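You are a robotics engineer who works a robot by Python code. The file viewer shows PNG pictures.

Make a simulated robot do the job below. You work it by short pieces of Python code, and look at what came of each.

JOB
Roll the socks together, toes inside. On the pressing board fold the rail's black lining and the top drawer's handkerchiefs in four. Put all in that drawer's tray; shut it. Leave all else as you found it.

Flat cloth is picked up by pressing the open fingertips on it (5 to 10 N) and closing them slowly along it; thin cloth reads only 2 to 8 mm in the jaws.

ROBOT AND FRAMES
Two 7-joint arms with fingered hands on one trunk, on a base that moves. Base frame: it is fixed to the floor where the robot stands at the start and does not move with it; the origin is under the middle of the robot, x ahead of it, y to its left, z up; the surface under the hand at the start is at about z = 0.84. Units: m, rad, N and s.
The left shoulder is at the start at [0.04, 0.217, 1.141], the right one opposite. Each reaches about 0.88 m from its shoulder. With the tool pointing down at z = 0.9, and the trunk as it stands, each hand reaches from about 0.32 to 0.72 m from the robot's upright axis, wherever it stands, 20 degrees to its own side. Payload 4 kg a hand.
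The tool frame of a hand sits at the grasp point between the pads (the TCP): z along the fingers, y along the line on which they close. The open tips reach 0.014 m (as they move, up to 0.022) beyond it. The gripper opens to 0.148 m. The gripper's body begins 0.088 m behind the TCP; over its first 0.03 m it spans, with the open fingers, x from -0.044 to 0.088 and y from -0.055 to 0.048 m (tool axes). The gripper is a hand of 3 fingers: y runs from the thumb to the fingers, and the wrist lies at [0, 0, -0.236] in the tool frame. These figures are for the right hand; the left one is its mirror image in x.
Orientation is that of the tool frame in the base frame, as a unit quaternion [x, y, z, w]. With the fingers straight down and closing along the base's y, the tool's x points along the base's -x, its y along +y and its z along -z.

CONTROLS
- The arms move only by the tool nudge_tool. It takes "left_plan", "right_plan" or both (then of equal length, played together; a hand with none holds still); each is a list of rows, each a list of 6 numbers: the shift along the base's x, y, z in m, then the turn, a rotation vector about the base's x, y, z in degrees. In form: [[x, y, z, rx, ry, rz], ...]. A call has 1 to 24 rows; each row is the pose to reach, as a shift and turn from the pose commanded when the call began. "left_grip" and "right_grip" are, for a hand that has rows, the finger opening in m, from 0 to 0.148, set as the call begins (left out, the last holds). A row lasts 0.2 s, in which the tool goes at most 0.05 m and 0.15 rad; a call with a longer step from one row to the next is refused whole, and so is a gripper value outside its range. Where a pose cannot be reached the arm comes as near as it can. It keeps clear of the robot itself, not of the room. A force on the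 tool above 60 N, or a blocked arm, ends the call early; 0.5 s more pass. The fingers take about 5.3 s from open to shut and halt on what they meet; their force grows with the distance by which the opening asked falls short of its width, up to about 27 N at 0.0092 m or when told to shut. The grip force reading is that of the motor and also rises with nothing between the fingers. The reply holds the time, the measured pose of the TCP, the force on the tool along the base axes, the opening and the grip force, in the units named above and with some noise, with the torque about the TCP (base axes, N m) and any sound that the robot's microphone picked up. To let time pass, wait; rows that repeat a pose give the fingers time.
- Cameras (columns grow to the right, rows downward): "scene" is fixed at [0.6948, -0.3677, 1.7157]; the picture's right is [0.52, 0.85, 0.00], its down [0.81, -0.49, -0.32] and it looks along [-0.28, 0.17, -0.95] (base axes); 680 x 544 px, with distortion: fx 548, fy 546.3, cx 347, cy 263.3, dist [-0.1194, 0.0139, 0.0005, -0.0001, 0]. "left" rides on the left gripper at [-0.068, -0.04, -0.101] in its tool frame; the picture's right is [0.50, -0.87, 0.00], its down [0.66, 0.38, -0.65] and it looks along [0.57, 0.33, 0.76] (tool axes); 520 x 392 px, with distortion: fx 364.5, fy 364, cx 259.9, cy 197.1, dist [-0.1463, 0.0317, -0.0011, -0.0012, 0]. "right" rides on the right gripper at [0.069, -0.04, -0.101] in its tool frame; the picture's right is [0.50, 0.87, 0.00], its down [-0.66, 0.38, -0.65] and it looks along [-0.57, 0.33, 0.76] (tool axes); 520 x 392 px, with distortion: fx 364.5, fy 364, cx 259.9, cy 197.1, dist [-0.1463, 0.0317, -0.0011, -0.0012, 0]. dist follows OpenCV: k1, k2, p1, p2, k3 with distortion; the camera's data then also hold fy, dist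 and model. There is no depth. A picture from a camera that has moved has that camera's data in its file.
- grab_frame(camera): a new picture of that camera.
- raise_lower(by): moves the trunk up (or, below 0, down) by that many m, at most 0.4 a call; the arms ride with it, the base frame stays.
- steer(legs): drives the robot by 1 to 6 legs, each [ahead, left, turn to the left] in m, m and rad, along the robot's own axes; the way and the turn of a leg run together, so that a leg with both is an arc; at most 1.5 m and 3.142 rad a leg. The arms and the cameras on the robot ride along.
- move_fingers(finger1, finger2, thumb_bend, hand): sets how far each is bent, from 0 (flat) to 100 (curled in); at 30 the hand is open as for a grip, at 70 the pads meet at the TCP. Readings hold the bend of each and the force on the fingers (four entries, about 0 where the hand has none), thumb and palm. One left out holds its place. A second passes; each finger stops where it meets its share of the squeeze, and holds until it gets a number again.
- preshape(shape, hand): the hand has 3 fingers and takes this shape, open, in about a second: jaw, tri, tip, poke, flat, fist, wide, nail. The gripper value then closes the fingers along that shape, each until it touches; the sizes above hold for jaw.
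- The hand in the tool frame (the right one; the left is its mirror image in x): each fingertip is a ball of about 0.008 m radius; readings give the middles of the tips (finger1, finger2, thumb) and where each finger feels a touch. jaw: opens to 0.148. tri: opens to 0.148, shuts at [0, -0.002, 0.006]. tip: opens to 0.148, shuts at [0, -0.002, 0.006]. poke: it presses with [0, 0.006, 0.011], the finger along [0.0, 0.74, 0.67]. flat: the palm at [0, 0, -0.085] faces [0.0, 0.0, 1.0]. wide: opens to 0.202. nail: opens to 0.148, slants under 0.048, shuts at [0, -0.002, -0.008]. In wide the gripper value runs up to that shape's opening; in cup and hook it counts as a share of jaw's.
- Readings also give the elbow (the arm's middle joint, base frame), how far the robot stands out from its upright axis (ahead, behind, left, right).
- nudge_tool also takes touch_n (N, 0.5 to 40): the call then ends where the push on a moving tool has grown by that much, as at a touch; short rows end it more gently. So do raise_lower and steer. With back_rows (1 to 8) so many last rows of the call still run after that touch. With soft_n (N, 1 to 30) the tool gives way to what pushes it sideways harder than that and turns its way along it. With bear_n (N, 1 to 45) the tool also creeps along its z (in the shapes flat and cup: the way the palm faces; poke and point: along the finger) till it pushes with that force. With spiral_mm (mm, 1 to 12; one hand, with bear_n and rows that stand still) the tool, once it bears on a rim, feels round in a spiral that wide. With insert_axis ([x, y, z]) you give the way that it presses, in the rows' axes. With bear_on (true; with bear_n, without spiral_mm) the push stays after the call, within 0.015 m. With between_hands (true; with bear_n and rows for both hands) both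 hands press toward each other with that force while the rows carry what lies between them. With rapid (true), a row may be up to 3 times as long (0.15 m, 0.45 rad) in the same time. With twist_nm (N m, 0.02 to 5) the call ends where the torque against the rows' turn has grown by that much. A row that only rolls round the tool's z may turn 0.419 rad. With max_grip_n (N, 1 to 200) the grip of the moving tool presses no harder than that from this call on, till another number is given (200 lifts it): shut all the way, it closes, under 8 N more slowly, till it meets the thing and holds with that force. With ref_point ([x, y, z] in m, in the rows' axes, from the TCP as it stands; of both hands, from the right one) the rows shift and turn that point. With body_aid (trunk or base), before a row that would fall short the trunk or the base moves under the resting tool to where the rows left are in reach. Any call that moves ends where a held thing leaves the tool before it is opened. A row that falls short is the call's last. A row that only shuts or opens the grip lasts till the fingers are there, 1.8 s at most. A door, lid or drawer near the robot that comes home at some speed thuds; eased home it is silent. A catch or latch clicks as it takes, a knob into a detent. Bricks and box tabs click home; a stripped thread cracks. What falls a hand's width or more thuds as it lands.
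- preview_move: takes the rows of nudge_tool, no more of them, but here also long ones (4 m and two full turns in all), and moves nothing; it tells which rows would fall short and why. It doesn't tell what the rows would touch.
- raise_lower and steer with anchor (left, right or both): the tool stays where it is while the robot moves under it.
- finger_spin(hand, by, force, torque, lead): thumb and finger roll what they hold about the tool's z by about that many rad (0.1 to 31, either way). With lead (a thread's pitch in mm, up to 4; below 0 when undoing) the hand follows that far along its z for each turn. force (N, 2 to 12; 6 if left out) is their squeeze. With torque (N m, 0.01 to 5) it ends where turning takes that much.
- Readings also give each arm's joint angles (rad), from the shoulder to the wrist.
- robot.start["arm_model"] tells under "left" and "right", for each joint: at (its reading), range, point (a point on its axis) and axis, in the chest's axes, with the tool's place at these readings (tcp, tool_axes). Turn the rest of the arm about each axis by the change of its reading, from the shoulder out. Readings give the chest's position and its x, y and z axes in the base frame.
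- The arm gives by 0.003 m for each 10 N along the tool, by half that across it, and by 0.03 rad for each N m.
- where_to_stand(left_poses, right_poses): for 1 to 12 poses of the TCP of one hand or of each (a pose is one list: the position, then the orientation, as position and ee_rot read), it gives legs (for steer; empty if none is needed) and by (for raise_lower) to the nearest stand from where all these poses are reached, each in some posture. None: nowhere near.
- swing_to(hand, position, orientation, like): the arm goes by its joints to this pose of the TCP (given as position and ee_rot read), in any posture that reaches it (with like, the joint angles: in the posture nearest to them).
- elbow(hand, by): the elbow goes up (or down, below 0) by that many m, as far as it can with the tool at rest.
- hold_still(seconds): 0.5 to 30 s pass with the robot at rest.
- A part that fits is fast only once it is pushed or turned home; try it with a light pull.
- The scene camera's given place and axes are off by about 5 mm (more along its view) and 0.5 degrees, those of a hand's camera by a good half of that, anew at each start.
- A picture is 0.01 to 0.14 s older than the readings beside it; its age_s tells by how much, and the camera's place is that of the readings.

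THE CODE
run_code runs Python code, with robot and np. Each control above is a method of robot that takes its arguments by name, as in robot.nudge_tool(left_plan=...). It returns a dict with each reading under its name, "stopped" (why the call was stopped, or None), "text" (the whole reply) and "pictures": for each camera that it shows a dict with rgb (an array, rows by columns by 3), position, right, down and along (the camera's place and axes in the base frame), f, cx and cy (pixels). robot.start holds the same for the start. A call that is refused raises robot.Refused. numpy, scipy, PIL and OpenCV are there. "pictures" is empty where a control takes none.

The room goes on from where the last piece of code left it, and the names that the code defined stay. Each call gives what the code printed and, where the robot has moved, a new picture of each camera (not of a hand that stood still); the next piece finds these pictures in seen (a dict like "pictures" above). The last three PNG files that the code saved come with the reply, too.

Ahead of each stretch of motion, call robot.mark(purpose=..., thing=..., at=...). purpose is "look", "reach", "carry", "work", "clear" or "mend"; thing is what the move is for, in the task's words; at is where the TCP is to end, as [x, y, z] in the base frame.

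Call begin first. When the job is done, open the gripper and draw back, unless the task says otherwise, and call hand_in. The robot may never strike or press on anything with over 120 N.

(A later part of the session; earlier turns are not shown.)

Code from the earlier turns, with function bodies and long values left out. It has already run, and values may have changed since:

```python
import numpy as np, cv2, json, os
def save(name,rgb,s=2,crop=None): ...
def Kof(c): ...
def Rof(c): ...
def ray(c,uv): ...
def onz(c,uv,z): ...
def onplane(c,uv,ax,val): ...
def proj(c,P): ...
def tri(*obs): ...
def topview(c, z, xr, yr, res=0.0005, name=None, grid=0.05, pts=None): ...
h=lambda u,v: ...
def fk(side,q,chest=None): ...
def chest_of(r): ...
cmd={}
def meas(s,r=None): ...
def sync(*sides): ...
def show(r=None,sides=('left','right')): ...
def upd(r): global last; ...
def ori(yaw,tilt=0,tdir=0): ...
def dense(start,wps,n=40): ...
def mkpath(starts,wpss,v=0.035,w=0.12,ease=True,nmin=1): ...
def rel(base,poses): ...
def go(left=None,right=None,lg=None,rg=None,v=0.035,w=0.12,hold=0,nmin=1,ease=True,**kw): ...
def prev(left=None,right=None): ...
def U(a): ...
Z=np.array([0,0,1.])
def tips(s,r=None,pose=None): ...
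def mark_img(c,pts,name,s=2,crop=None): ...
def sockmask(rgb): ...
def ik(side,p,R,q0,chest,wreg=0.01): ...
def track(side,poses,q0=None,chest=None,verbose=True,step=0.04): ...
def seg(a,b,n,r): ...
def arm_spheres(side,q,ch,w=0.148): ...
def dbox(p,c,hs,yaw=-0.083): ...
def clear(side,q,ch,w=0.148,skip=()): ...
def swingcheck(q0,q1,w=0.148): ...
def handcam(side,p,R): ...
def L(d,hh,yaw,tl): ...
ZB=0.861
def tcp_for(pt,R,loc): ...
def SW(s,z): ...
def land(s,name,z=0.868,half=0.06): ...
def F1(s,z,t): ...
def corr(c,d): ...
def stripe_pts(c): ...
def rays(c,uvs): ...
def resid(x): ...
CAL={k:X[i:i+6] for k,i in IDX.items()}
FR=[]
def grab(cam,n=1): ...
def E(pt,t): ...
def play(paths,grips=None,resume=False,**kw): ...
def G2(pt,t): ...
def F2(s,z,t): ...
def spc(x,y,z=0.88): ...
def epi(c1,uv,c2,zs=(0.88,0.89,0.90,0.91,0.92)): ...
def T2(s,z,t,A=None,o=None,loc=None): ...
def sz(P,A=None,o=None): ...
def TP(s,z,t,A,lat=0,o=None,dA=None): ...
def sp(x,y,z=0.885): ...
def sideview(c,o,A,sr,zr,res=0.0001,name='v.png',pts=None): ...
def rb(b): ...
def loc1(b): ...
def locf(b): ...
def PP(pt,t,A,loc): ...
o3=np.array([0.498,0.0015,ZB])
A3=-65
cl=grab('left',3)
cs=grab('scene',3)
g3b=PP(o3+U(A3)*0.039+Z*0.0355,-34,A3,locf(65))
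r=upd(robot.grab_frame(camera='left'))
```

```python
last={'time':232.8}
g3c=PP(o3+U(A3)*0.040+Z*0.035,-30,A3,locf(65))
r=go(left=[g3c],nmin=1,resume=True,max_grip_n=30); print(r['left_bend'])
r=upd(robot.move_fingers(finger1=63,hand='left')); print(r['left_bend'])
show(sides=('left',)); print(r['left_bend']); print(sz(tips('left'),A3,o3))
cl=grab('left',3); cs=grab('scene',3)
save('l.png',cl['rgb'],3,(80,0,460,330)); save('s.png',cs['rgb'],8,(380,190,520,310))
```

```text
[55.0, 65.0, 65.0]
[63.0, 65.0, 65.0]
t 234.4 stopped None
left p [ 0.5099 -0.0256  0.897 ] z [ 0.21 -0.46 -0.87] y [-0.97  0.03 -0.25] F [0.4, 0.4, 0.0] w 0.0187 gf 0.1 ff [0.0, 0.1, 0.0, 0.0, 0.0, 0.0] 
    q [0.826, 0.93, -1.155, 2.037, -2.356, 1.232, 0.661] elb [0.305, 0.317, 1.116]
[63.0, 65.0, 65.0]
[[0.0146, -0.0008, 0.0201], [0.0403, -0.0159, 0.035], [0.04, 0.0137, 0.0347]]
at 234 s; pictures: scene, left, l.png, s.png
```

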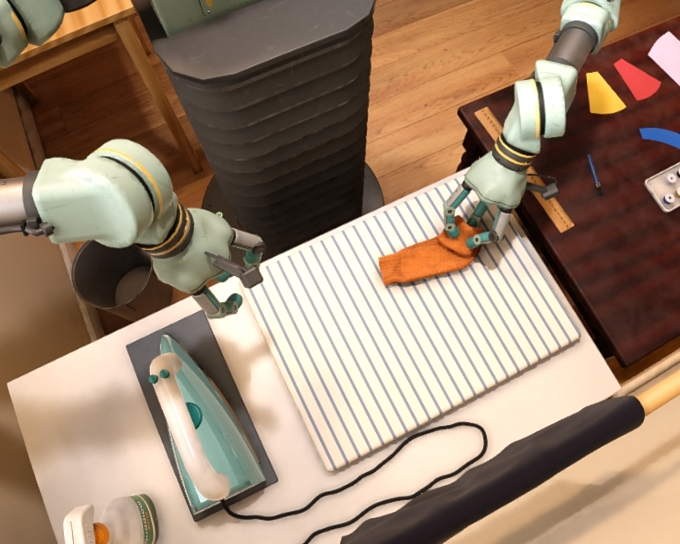

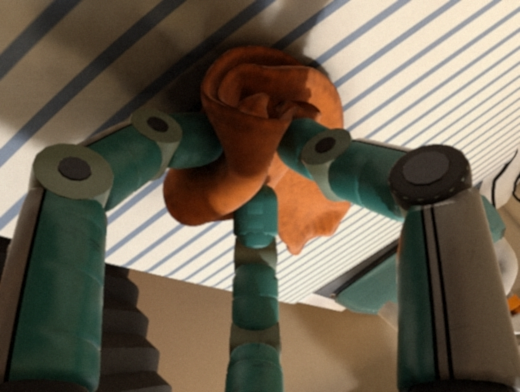

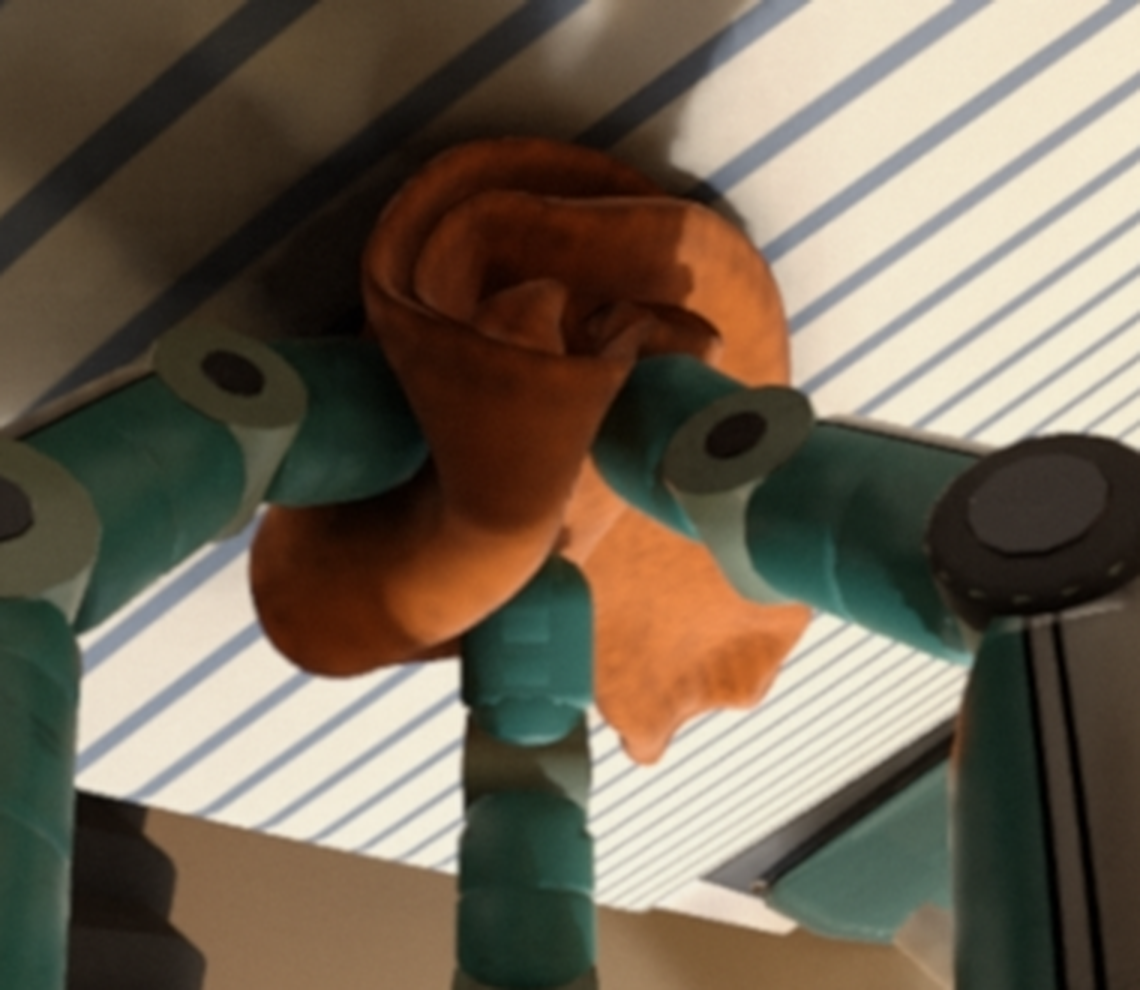

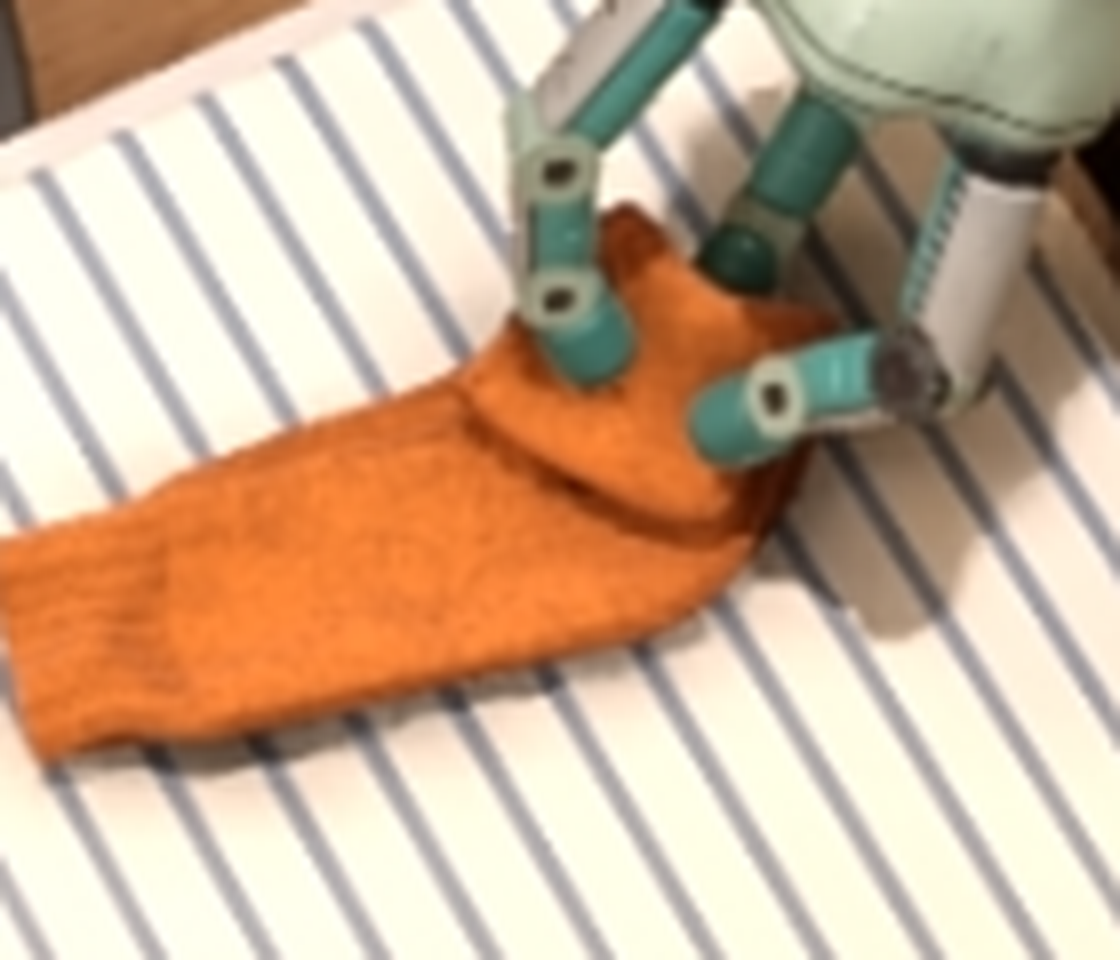

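```python
pc3=(loc1(63)+locf(65))/2
W=[PP(o3+U(A3)*0.040+Z*0.038,-2,-70,pc3),PP(np.array([0.519,-0.054,ZB+0.044]),28,-82,pc3),PP(np.array([0.516,-0.068,ZB+0.043]),48,-92,pc3)]
robot.mark(purpose="work",thing="socks",at=[0.512,-0.085,0.90])
r=go(left=W,w=0.11,resume=True)
show(sides=('left',)); print(r['left_bend']); print(tips('left'))
cl=grab('left',3); cs=grab('scene',3)
save('l.png',cl['rgb'],3,(80,0,460,330)); save('s.png',cs['rgb'],8,(380,190,520,310))
```

```text
t 238.4 stopped None
left p [ 0.5155 -0.0778  0.9039] z [ 0.03  0.75 -0.67] y [-0.85  0.36  0.37] F [1.3, 1.3, 0.9] w 0.0187 gf 0.1 ff [0.0, 0.0, 0.0, 0.1, 0.0, 0.1] 
    q [1.471, -0.072, -2.162, 1.307, -2.45, 2.285, 0.106] elb [0.4519, -0.023, 1.217]
[63.0, 65.0, 65.0]
[[ 0.5161 -0.0592  0.9154]
 [ 0.5003 -0.0784  0.8931]
 [ 0.5298 -0.0792  0.8935]]
at 239 s; pictures: scene, left, l.png, s.png
```

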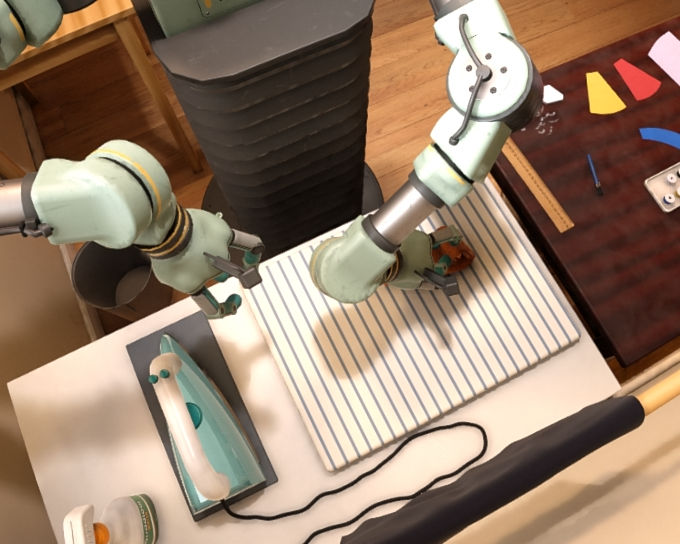

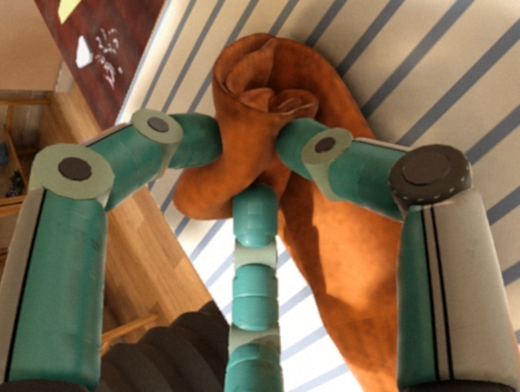

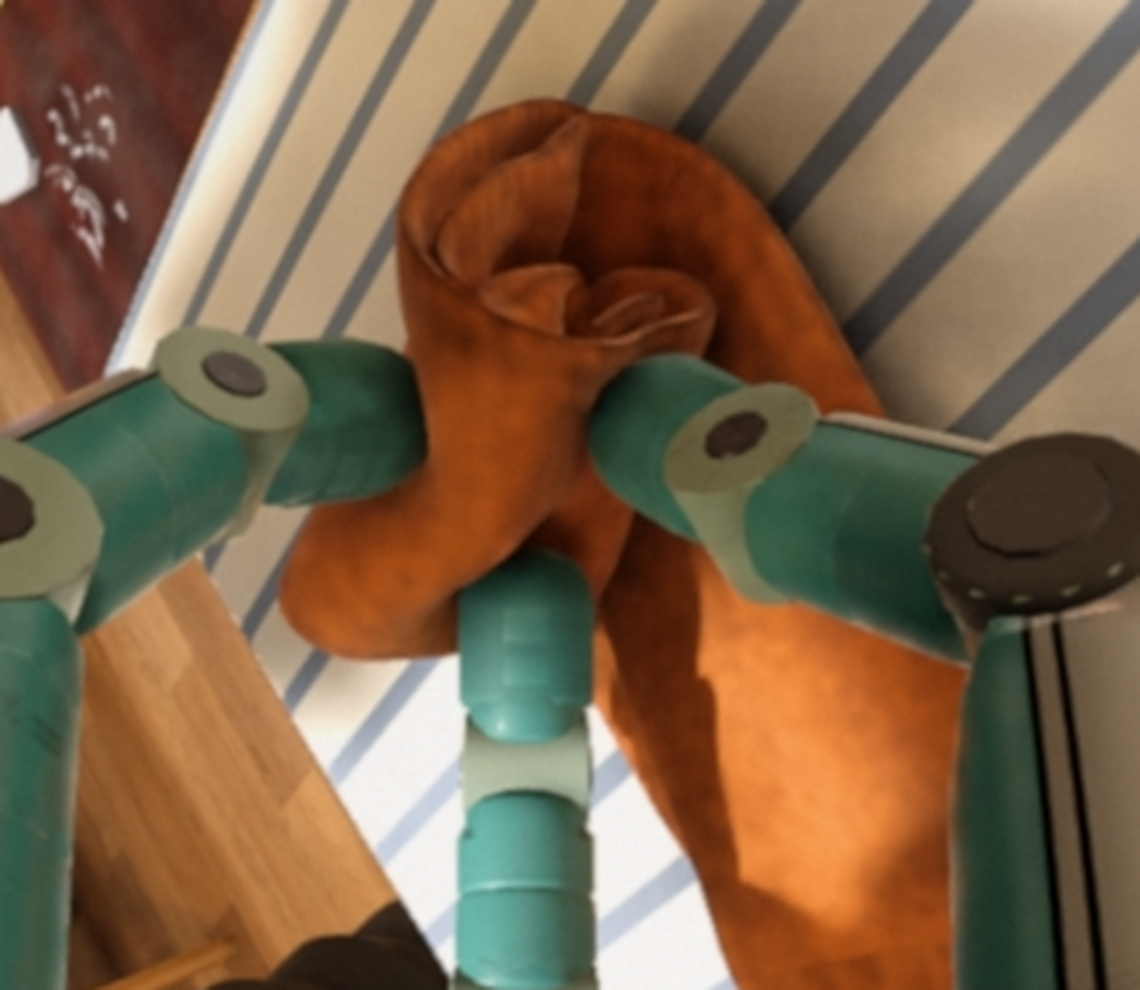

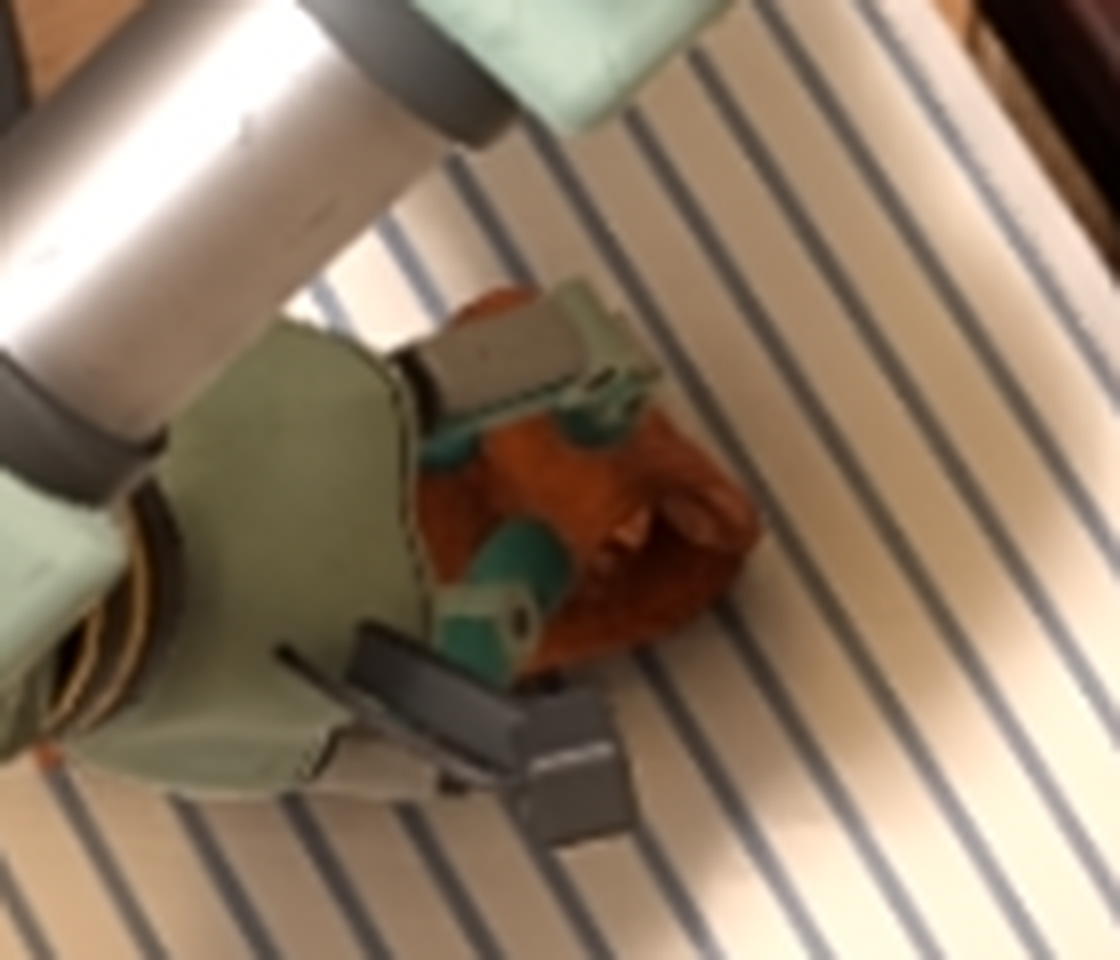

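```python
W=[PP(np.array([0.516,-0.079,ZB+0.040]),58,-97,pc3),PP(np.array([0.515,-0.090,ZB+0.036]),66,-101,pc3)]
q=track('left',W)
r=go(left=W,w=0.09,resume=True)
show(sides=('left',)); print(r['left_bend']); print(tips('left'))
cl=grab('left',3); cs=grab('scene',3)
save('l.png',cl['rgb'],3,(80,0,460,392)); save('s.png',cs['rgb'],8,(380,190,520,310))
```

```text
[ 0.51 -0.09  0.9 ] err 0.000 0.0 q [ 1.43 -0.23 -2.33  1.15 -2.46  2.34 -0.02] elb [ 0.43 -0.08  1.2 ] wr [ 0.49 -0.29  1.02]
[ 0.51 -0.1   0.89] err 0.000 0.0 q [ 1.38 -0.36 -2.48  1.02 -2.48  2.39 -0.12] elb [ 0.41 -0.12  1.18] wr [ 0.47 -0.31  0.99]
t 240.7 stopped None
left p [ 0.5133 -0.0984  0.8939] z [ 0.17  0.9  -0.41] y [-0.81  0.36  0.45] F [1.7, 1.1, 1.2] w 0.0187 gf 0.1 ff [0.0, 0.1, 0.0, 0.0, 0.0, 0.0] 
    q [1.393, -0.36, -2.485, 1.049, -2.463, 2.389, -0.089] elb [0.411, -0.115, 1.187]
[63.0, 65.0, 65.0]
[[ 0.5159 -0.0845  0.9105]
 [ 0.4988 -0.0934  0.8833]
 [ 0.5278 -0.0988  0.8837]]
at 241 s; pictures: scene, left, l.png, s.png
```

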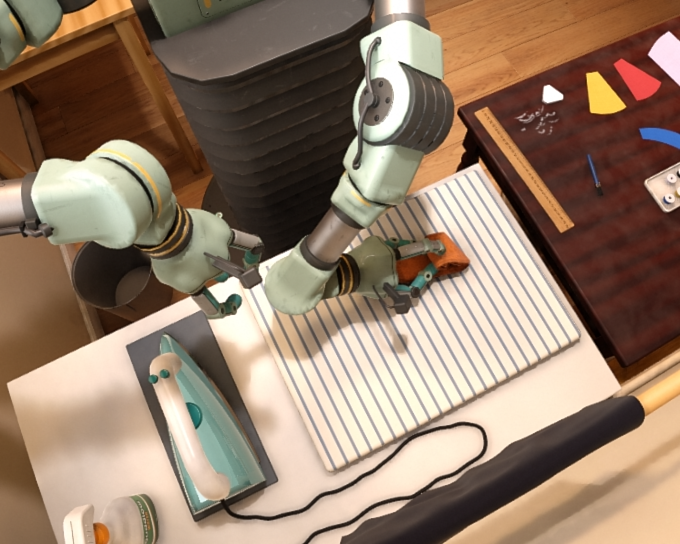

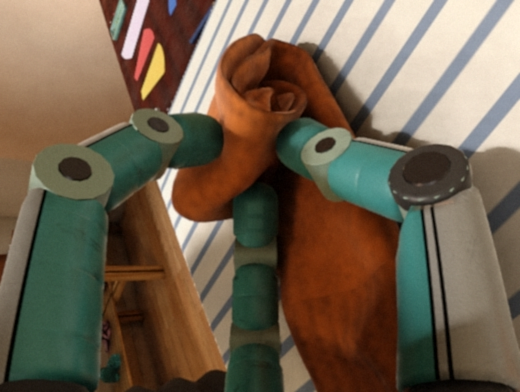

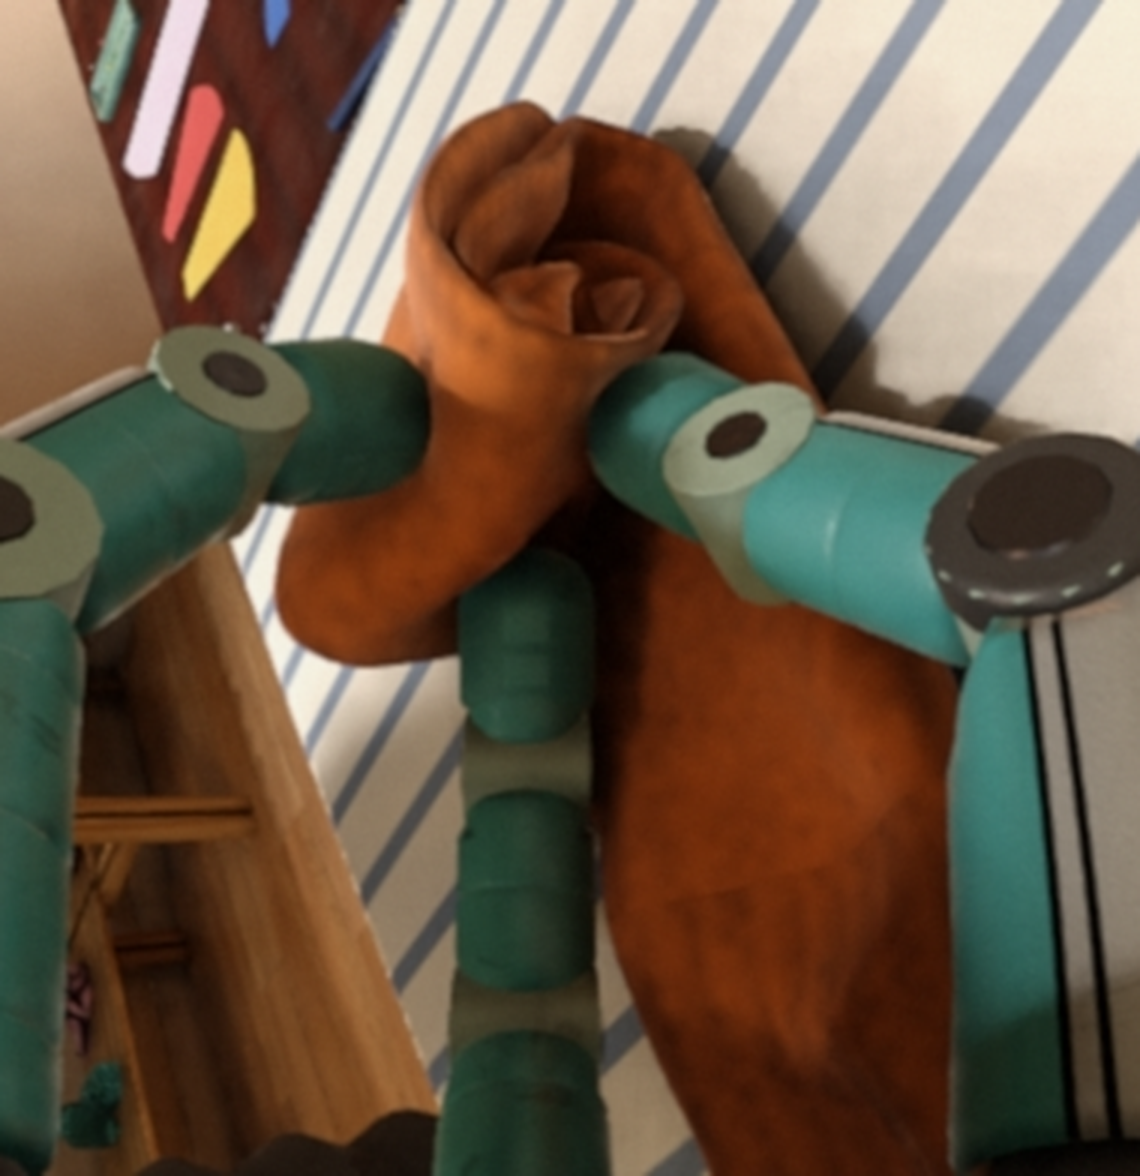

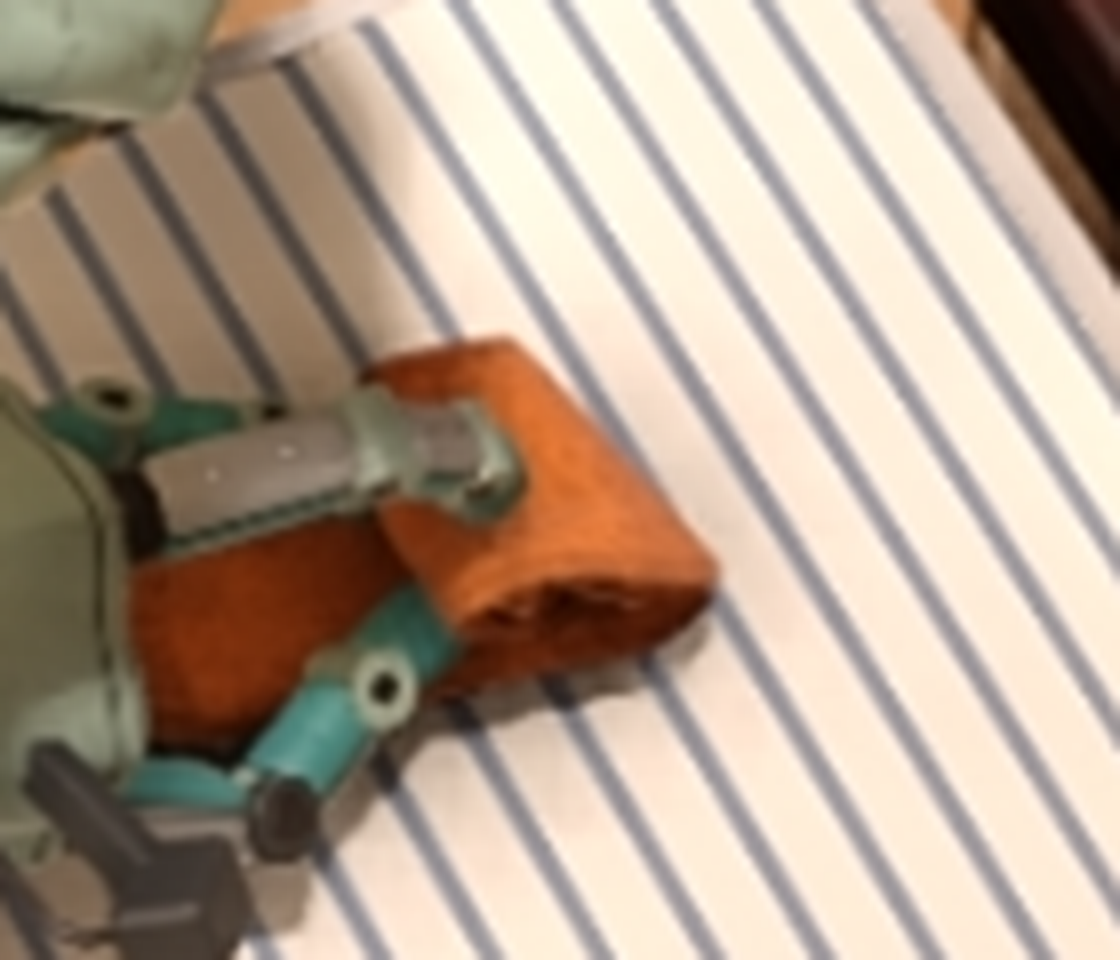

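```python
robot.mark(purpose="work",thing="socks",at=[0.513,-0.10,0.895])
r=upd(robot.move_fingers(finger2=50,thumb_bend=50,hand='left')); print(r['left_bend'],r['time'])
p0,R0=cmd['left']; t1=p0+R0.apply(loc1(63))
W=[PP(t1+Z*-0.002+U(-101)*0.002,57,-101,loc1(63)),PP(t1+Z*-0.007+U(-101)*0.005,42,-101,loc1(63))]
r=go(left=W,w=0.07,resume=True)
show(sides=('left',)); print(r['left_bend']); print(tips('left'))
cl0=grab('left',3)
save('l0.png',cl0['rgb'],3,(80,0,460,330))
```

```text
[63.0, 51.0, 50.0] 241.7
t 244.2 stopped None
left p [ 0.5114 -0.1087  0.8939] z [ 0.13  0.65 -0.75] y [-0.78  0.53  0.33] F [0.5, -0.1, 1.6] w 0.0436 gf 0.2 ff [0.0, 0.0, 0.0, 0.0, 0.0, 0.1] 
    q [1.456, -0.059, -2.096, 1.414, -2.508, 2.197, 0.127] elb [0.452, -0.02, 1.214]
[63.0, 50.0, 50.0]
[[ 0.5151 -0.0893  0.9032]
 [ 0.471  -0.114   0.8749]
 [ 0.5475 -0.129   0.8743]]
at 244 s; pictures: scene, left, l0.png
```

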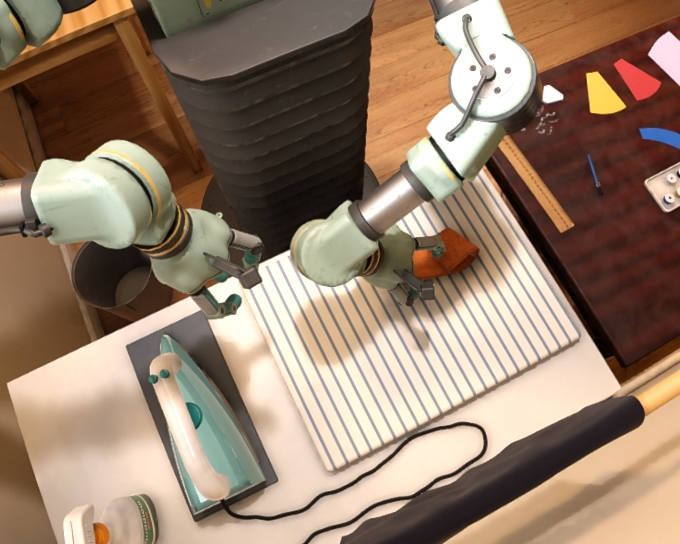

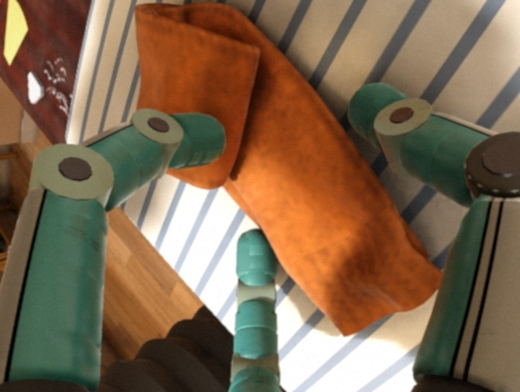

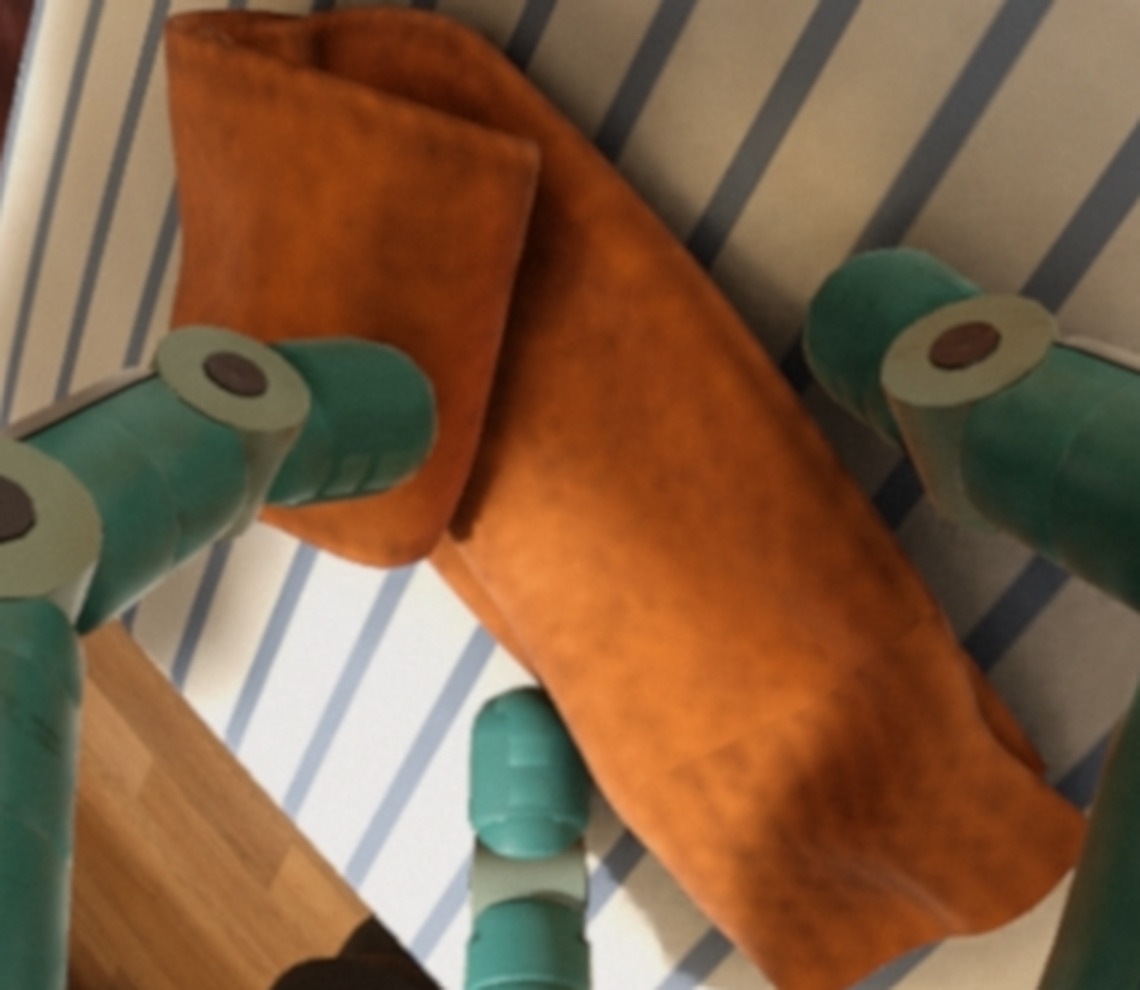

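```python
robot.mark(purpose="reach",thing="socks",at=[0.52,-0.045,0.935])
p0,R0=cmd['left']
W=[(p0+[0,0.003,0.024],ori(139,28,-101)),(np.array([0.517,-0.075,0.938]),ori(141,0,-99)),(np.array([0.52,-0.045,0.937]),ori(144,-28,-96))]
r=go(left=W,resume=True)
show(sides=('left',)); print(r['left_bend']); print(tips('left'))
cl=grab('left',3); cs=grab('scene',3)
save('l.png',cl['rgb'],2.5); topview(cs,0.885,(0.42,0.62),(-0.22,0.06),0.00025,'s.png',grid=0.02)
```

```text
t 247.8 stopped None
left p [ 0.5195 -0.0447  0.9367] z [-0.05 -0.47 -0.88] y [-0.82  0.53 -0.23] F [1.1, -1.0, 1.2] w 0.0436 gf 0.1 ff [0.0, 0.0, 0.1, 0.1, 0.0, 0.0] 
    q [1.072, 0.834, -1.253, 1.827, -2.005, 1.431, -0.068] elb [0.357, 0.287, 1.151]
[63.0, 50.0, 50.0]
[[ 0.5209 -0.0292  0.9214]
 [ 0.4788 -0.0629  0.9425]
 [ 0.5562 -0.0716  0.9419]]
at 248 s; pictures: scene, left, l.png, s.png
```

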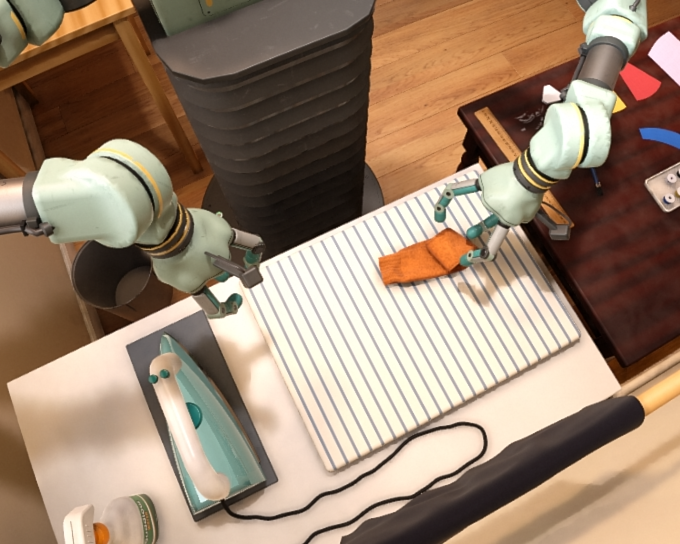

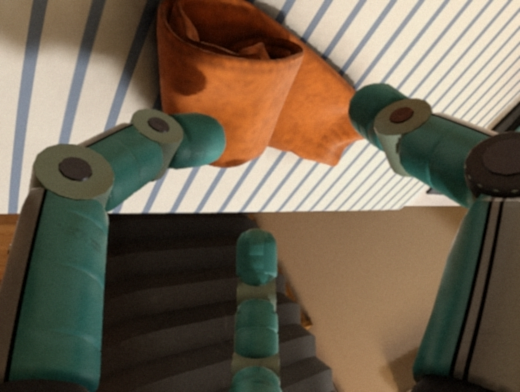

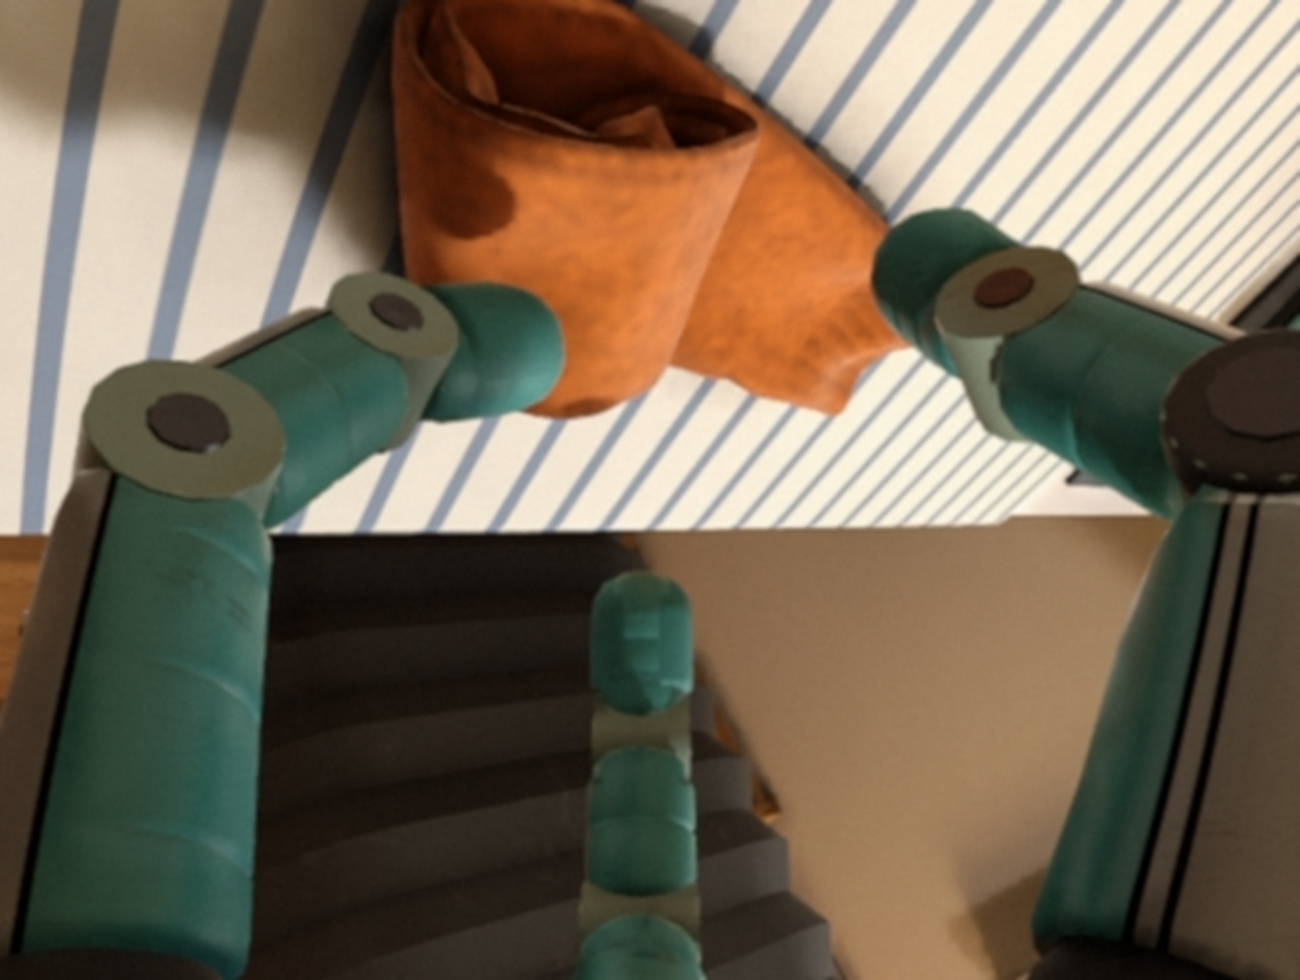

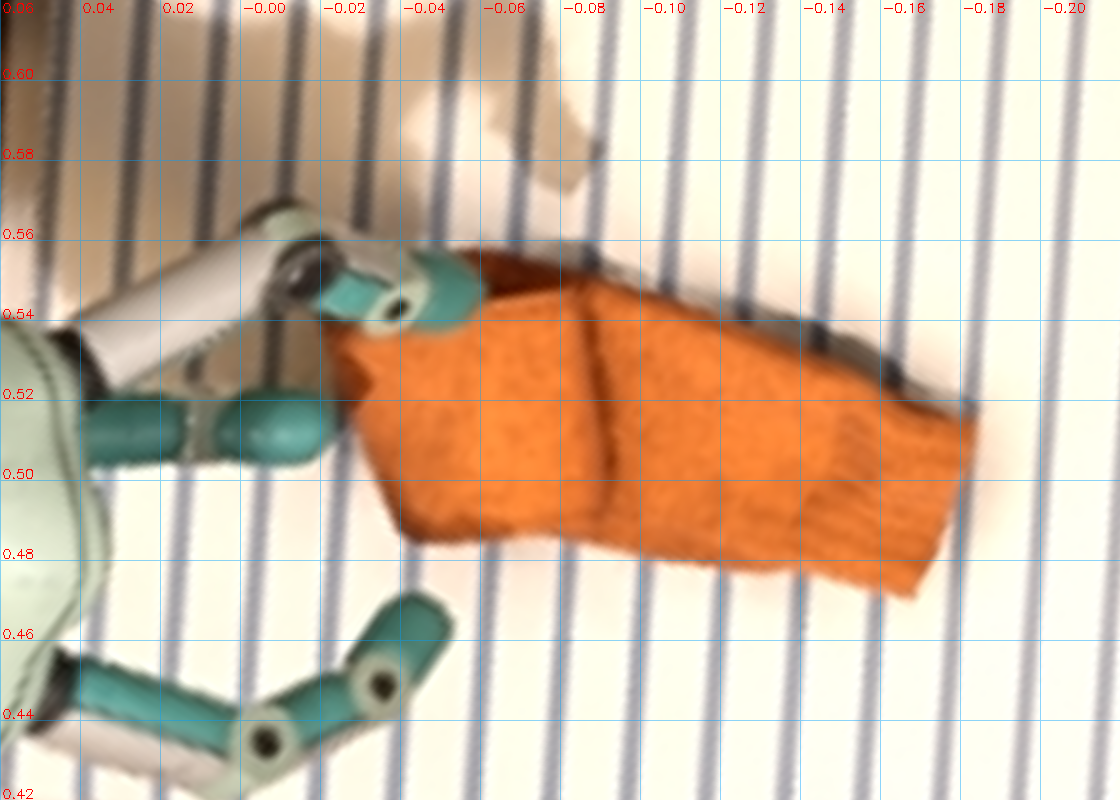

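```python
P2=tri((cl,(757/2.5,125/2.5)),(cs,sp(0.547,-0.083)));print('front far',P2)
P2b=tri((cl,(757/2.5,125/2.5)),(cl0,(80+538/3,150/3)));print('front far',P2b)
P1=tri((cl,(398/2.5,20/2.5)),(cl0,(80+168/3,22/3)));print('rear far',P1)
of=np.array([P1[0][0],P1[0][1],ZB])
sideview(cl,of,-82,(-0.02,0.10),(-0.01,0.06))
cs0=[c for n,t,c in FR if n=='scene'][-1]
sc=corr(seen['scene'],CAL['scene']) if 'scene' in seen else None
for end,Aend,t in (((0.505,-0.119,0.897),-101,66),((0.505,-0.119,0.897),-101,58),((0.51,-0.10,0.897),-101,66)):
    W=[PP(np.array([0.516,-0.06,0.89]),-25,-72,pc3),PP(np.array(end)+[0.01,0.04,0.01],15,-88,pc3),PP(end,t,Aend,pc3)]
    print(end,Aend); q=track('left',W)
save('s.png',cs['rgb'],9,(370,200,500,300))
```

```text
front far (array([ 0.5476, -0.0828,  0.8839]), [0.0007, 0.0007])
front far (array([ 0.5486, -0.0837,  0.8827]), [0.0007, 0.0007])
rear far (array([ 0.5454, -0.0153,  0.8844]), [0.0048, 0.0048])
(0.505, -0.119, 0.897) -101
[ 0.52 -0.06  0.9 ] err 0.000 0.0 q [ 0.94  0.78 -1.23  1.94 -2.37  1.39  0.54] elb [0.35 0.28 1.11] wr [0.49 0.03 1.11]
[ 0.52 -0.09  0.91] err 0.000 0.0 q [ 1.39  0.33 -1.73  1.65 -2.45  1.99  0.3 ] elb [0.45 0.12 1.2 ] wr [ 0.52 -0.15  1.14]
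[ 0.5  -0.13  0.89] err 0.001 0.2 q [ 1.29 -0.38 -2.33  0.91 -2.84  2.66 -0.37] elb [ 0.4  -0.12  1.16] wr [ 0.46 -0.34  0.99]
(0.505, -0.119, 0.897) -101
[ 0.52 -0.06  0.9 ] err 0.000 0.0 q [ 0.94  0.78 -1.23  1.94 -2.37  1.39  0.54] elb [0.35 0.28 1.11] wr [0.49 0.03 1.11]
[ 0.52 -0.09  0.91] err 0.000 0.0 q [ 1.39  0.33 -1.73  1.65 -2.45  1.99  0.3 ] elb [0.45 0.12 1.2 ] wr [ 0.52 -0.15  1.14]
[ 0.5  -0.13  0.89] err 0.000 0.0 q [ 1.41 -0.34 -2.35  1.07 -2.47  2.35 -0.05] elb [ 0.42 -0.11  1.19] wr [ 0.47 -0.32  1.02]
(0.51, -0.1, 0.897) -101
[ 0.52 -0.06  0.9 ] err 0.000 0.0 q [ 0.94  0.78 -1.23  1.94 -2.37  1.39  0.54] elb [0.35 0.28 1.11] wr [0.49 0.03 1.11]
[ 0.52 -0.07  0.91] err 0.000 0.0 q [ 1.39  0.37 -1.73  1.67 -2.45  1.99  0.27] elb [0.45 0.13 1.2 ] wr [ 0.52 -0.13  1.14]
[ 0.51 -0.11  0.89] err 0.000 0.0 q [ 1.36 -0.38 -2.46  0.98 -2.54  2.45 -0.17] elb [ 0.4  -0.12  1.18] wr [ 0.47 -0.32  0.99]
at 248 s; pictures: v.png, s.png
```

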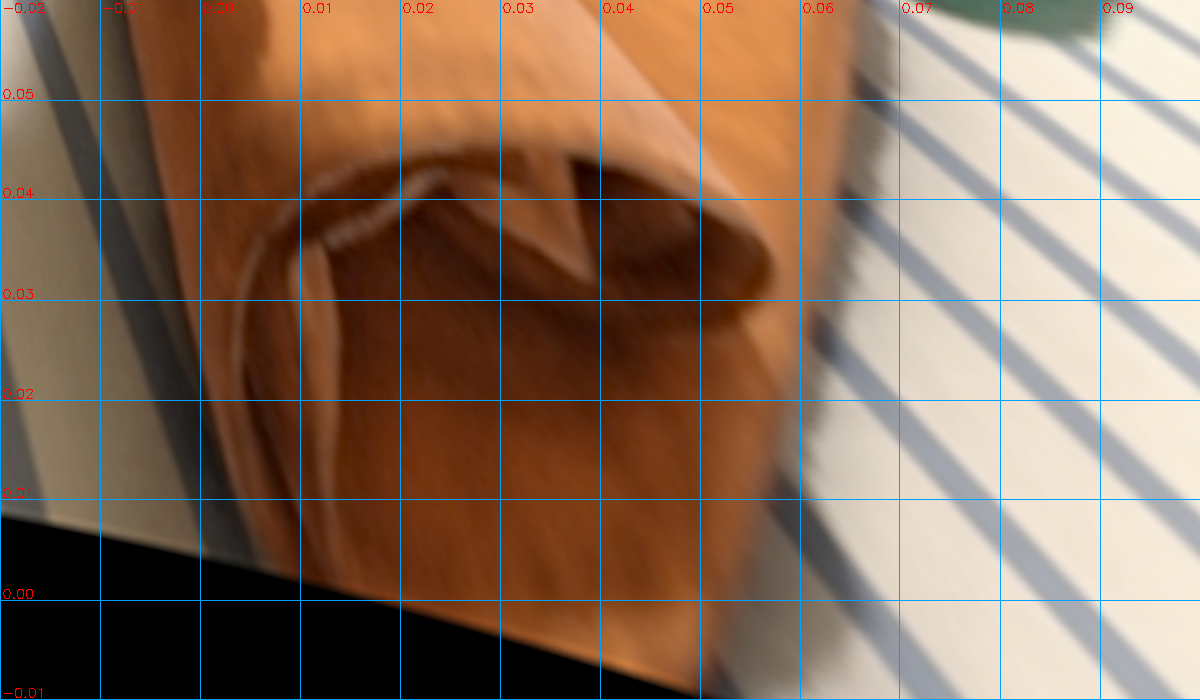

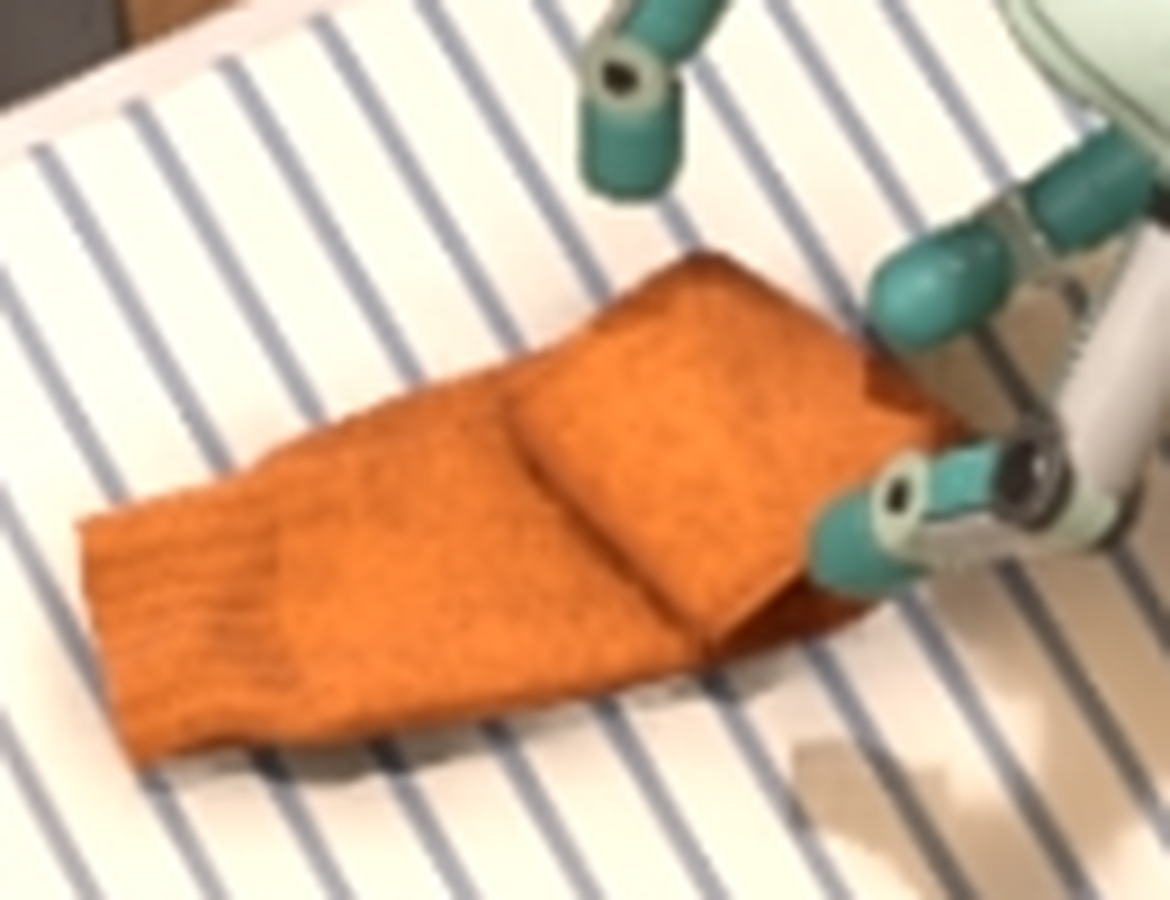

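```python
o4=np.array([0.513,-0.026,ZB]); A4=-75
g4=PP(o4+U(A4)*0.044+Z*0.0345,-25,A4,locf(65)); R4=g4[1]
print(sz(np.array([g4[0]+R4.apply(loc1(47)),g4[0]+R4.apply(locf(65))]),A4,o4))
robot.mark(purpose="reach",thing="socks",at=g4[0].round(3).tolist())
r=upd(robot.move_fingers(finger1=47,finger2=65,thumb_bend=65,hand='left')); print(r['left_bend'])
r=go(left=[(g4[0]+Z*0.028-U(A4)*0.004,R4),(g4[0]+Z*0.012-U(A4)*0.003,R4),g4],v=0.02,w=0.07,nmin=7,resume=True)
show(sides=('left',)); print(r['left_bend']); print(sz(tips('left'),A4,o4))
cl=grab('left',3); cs=grab('scene',3)
save('l.png',cl['rgb'],3,(80,0,460,330)); save('s.png',cs['rgb'],8,(370,200,510,320))
```

```text
[[-0.0096, -0.0, 0.0095], [0.044, 0.0, 0.0345]]
[47.0, 65.0, 64.0]
t 251.0 stopped None
left p [ 0.5209 -0.0587  0.8975] z [ 0.11 -0.41 -0.91] y [-0.95  0.22 -0.21] F [1.5, 0.5, 1.3] w 0.0457 gf 0.6 ff [0.9, 0.0, 0.0, 0.1, 0.0, 0.0] 
    q [0.963, 0.798, -1.248, 1.922, -2.309, 1.372, 0.464] elb [0.349, 0.278, 1.121]
[47.0, 65.0, 64.0]
[[-0.0096, -0.0002, 0.0103], [0.0436, -0.0161, 0.0352], [0.0442, 0.0143, 0.0344]]
at 251 s; pictures: scene, left, l.png, s.png
```

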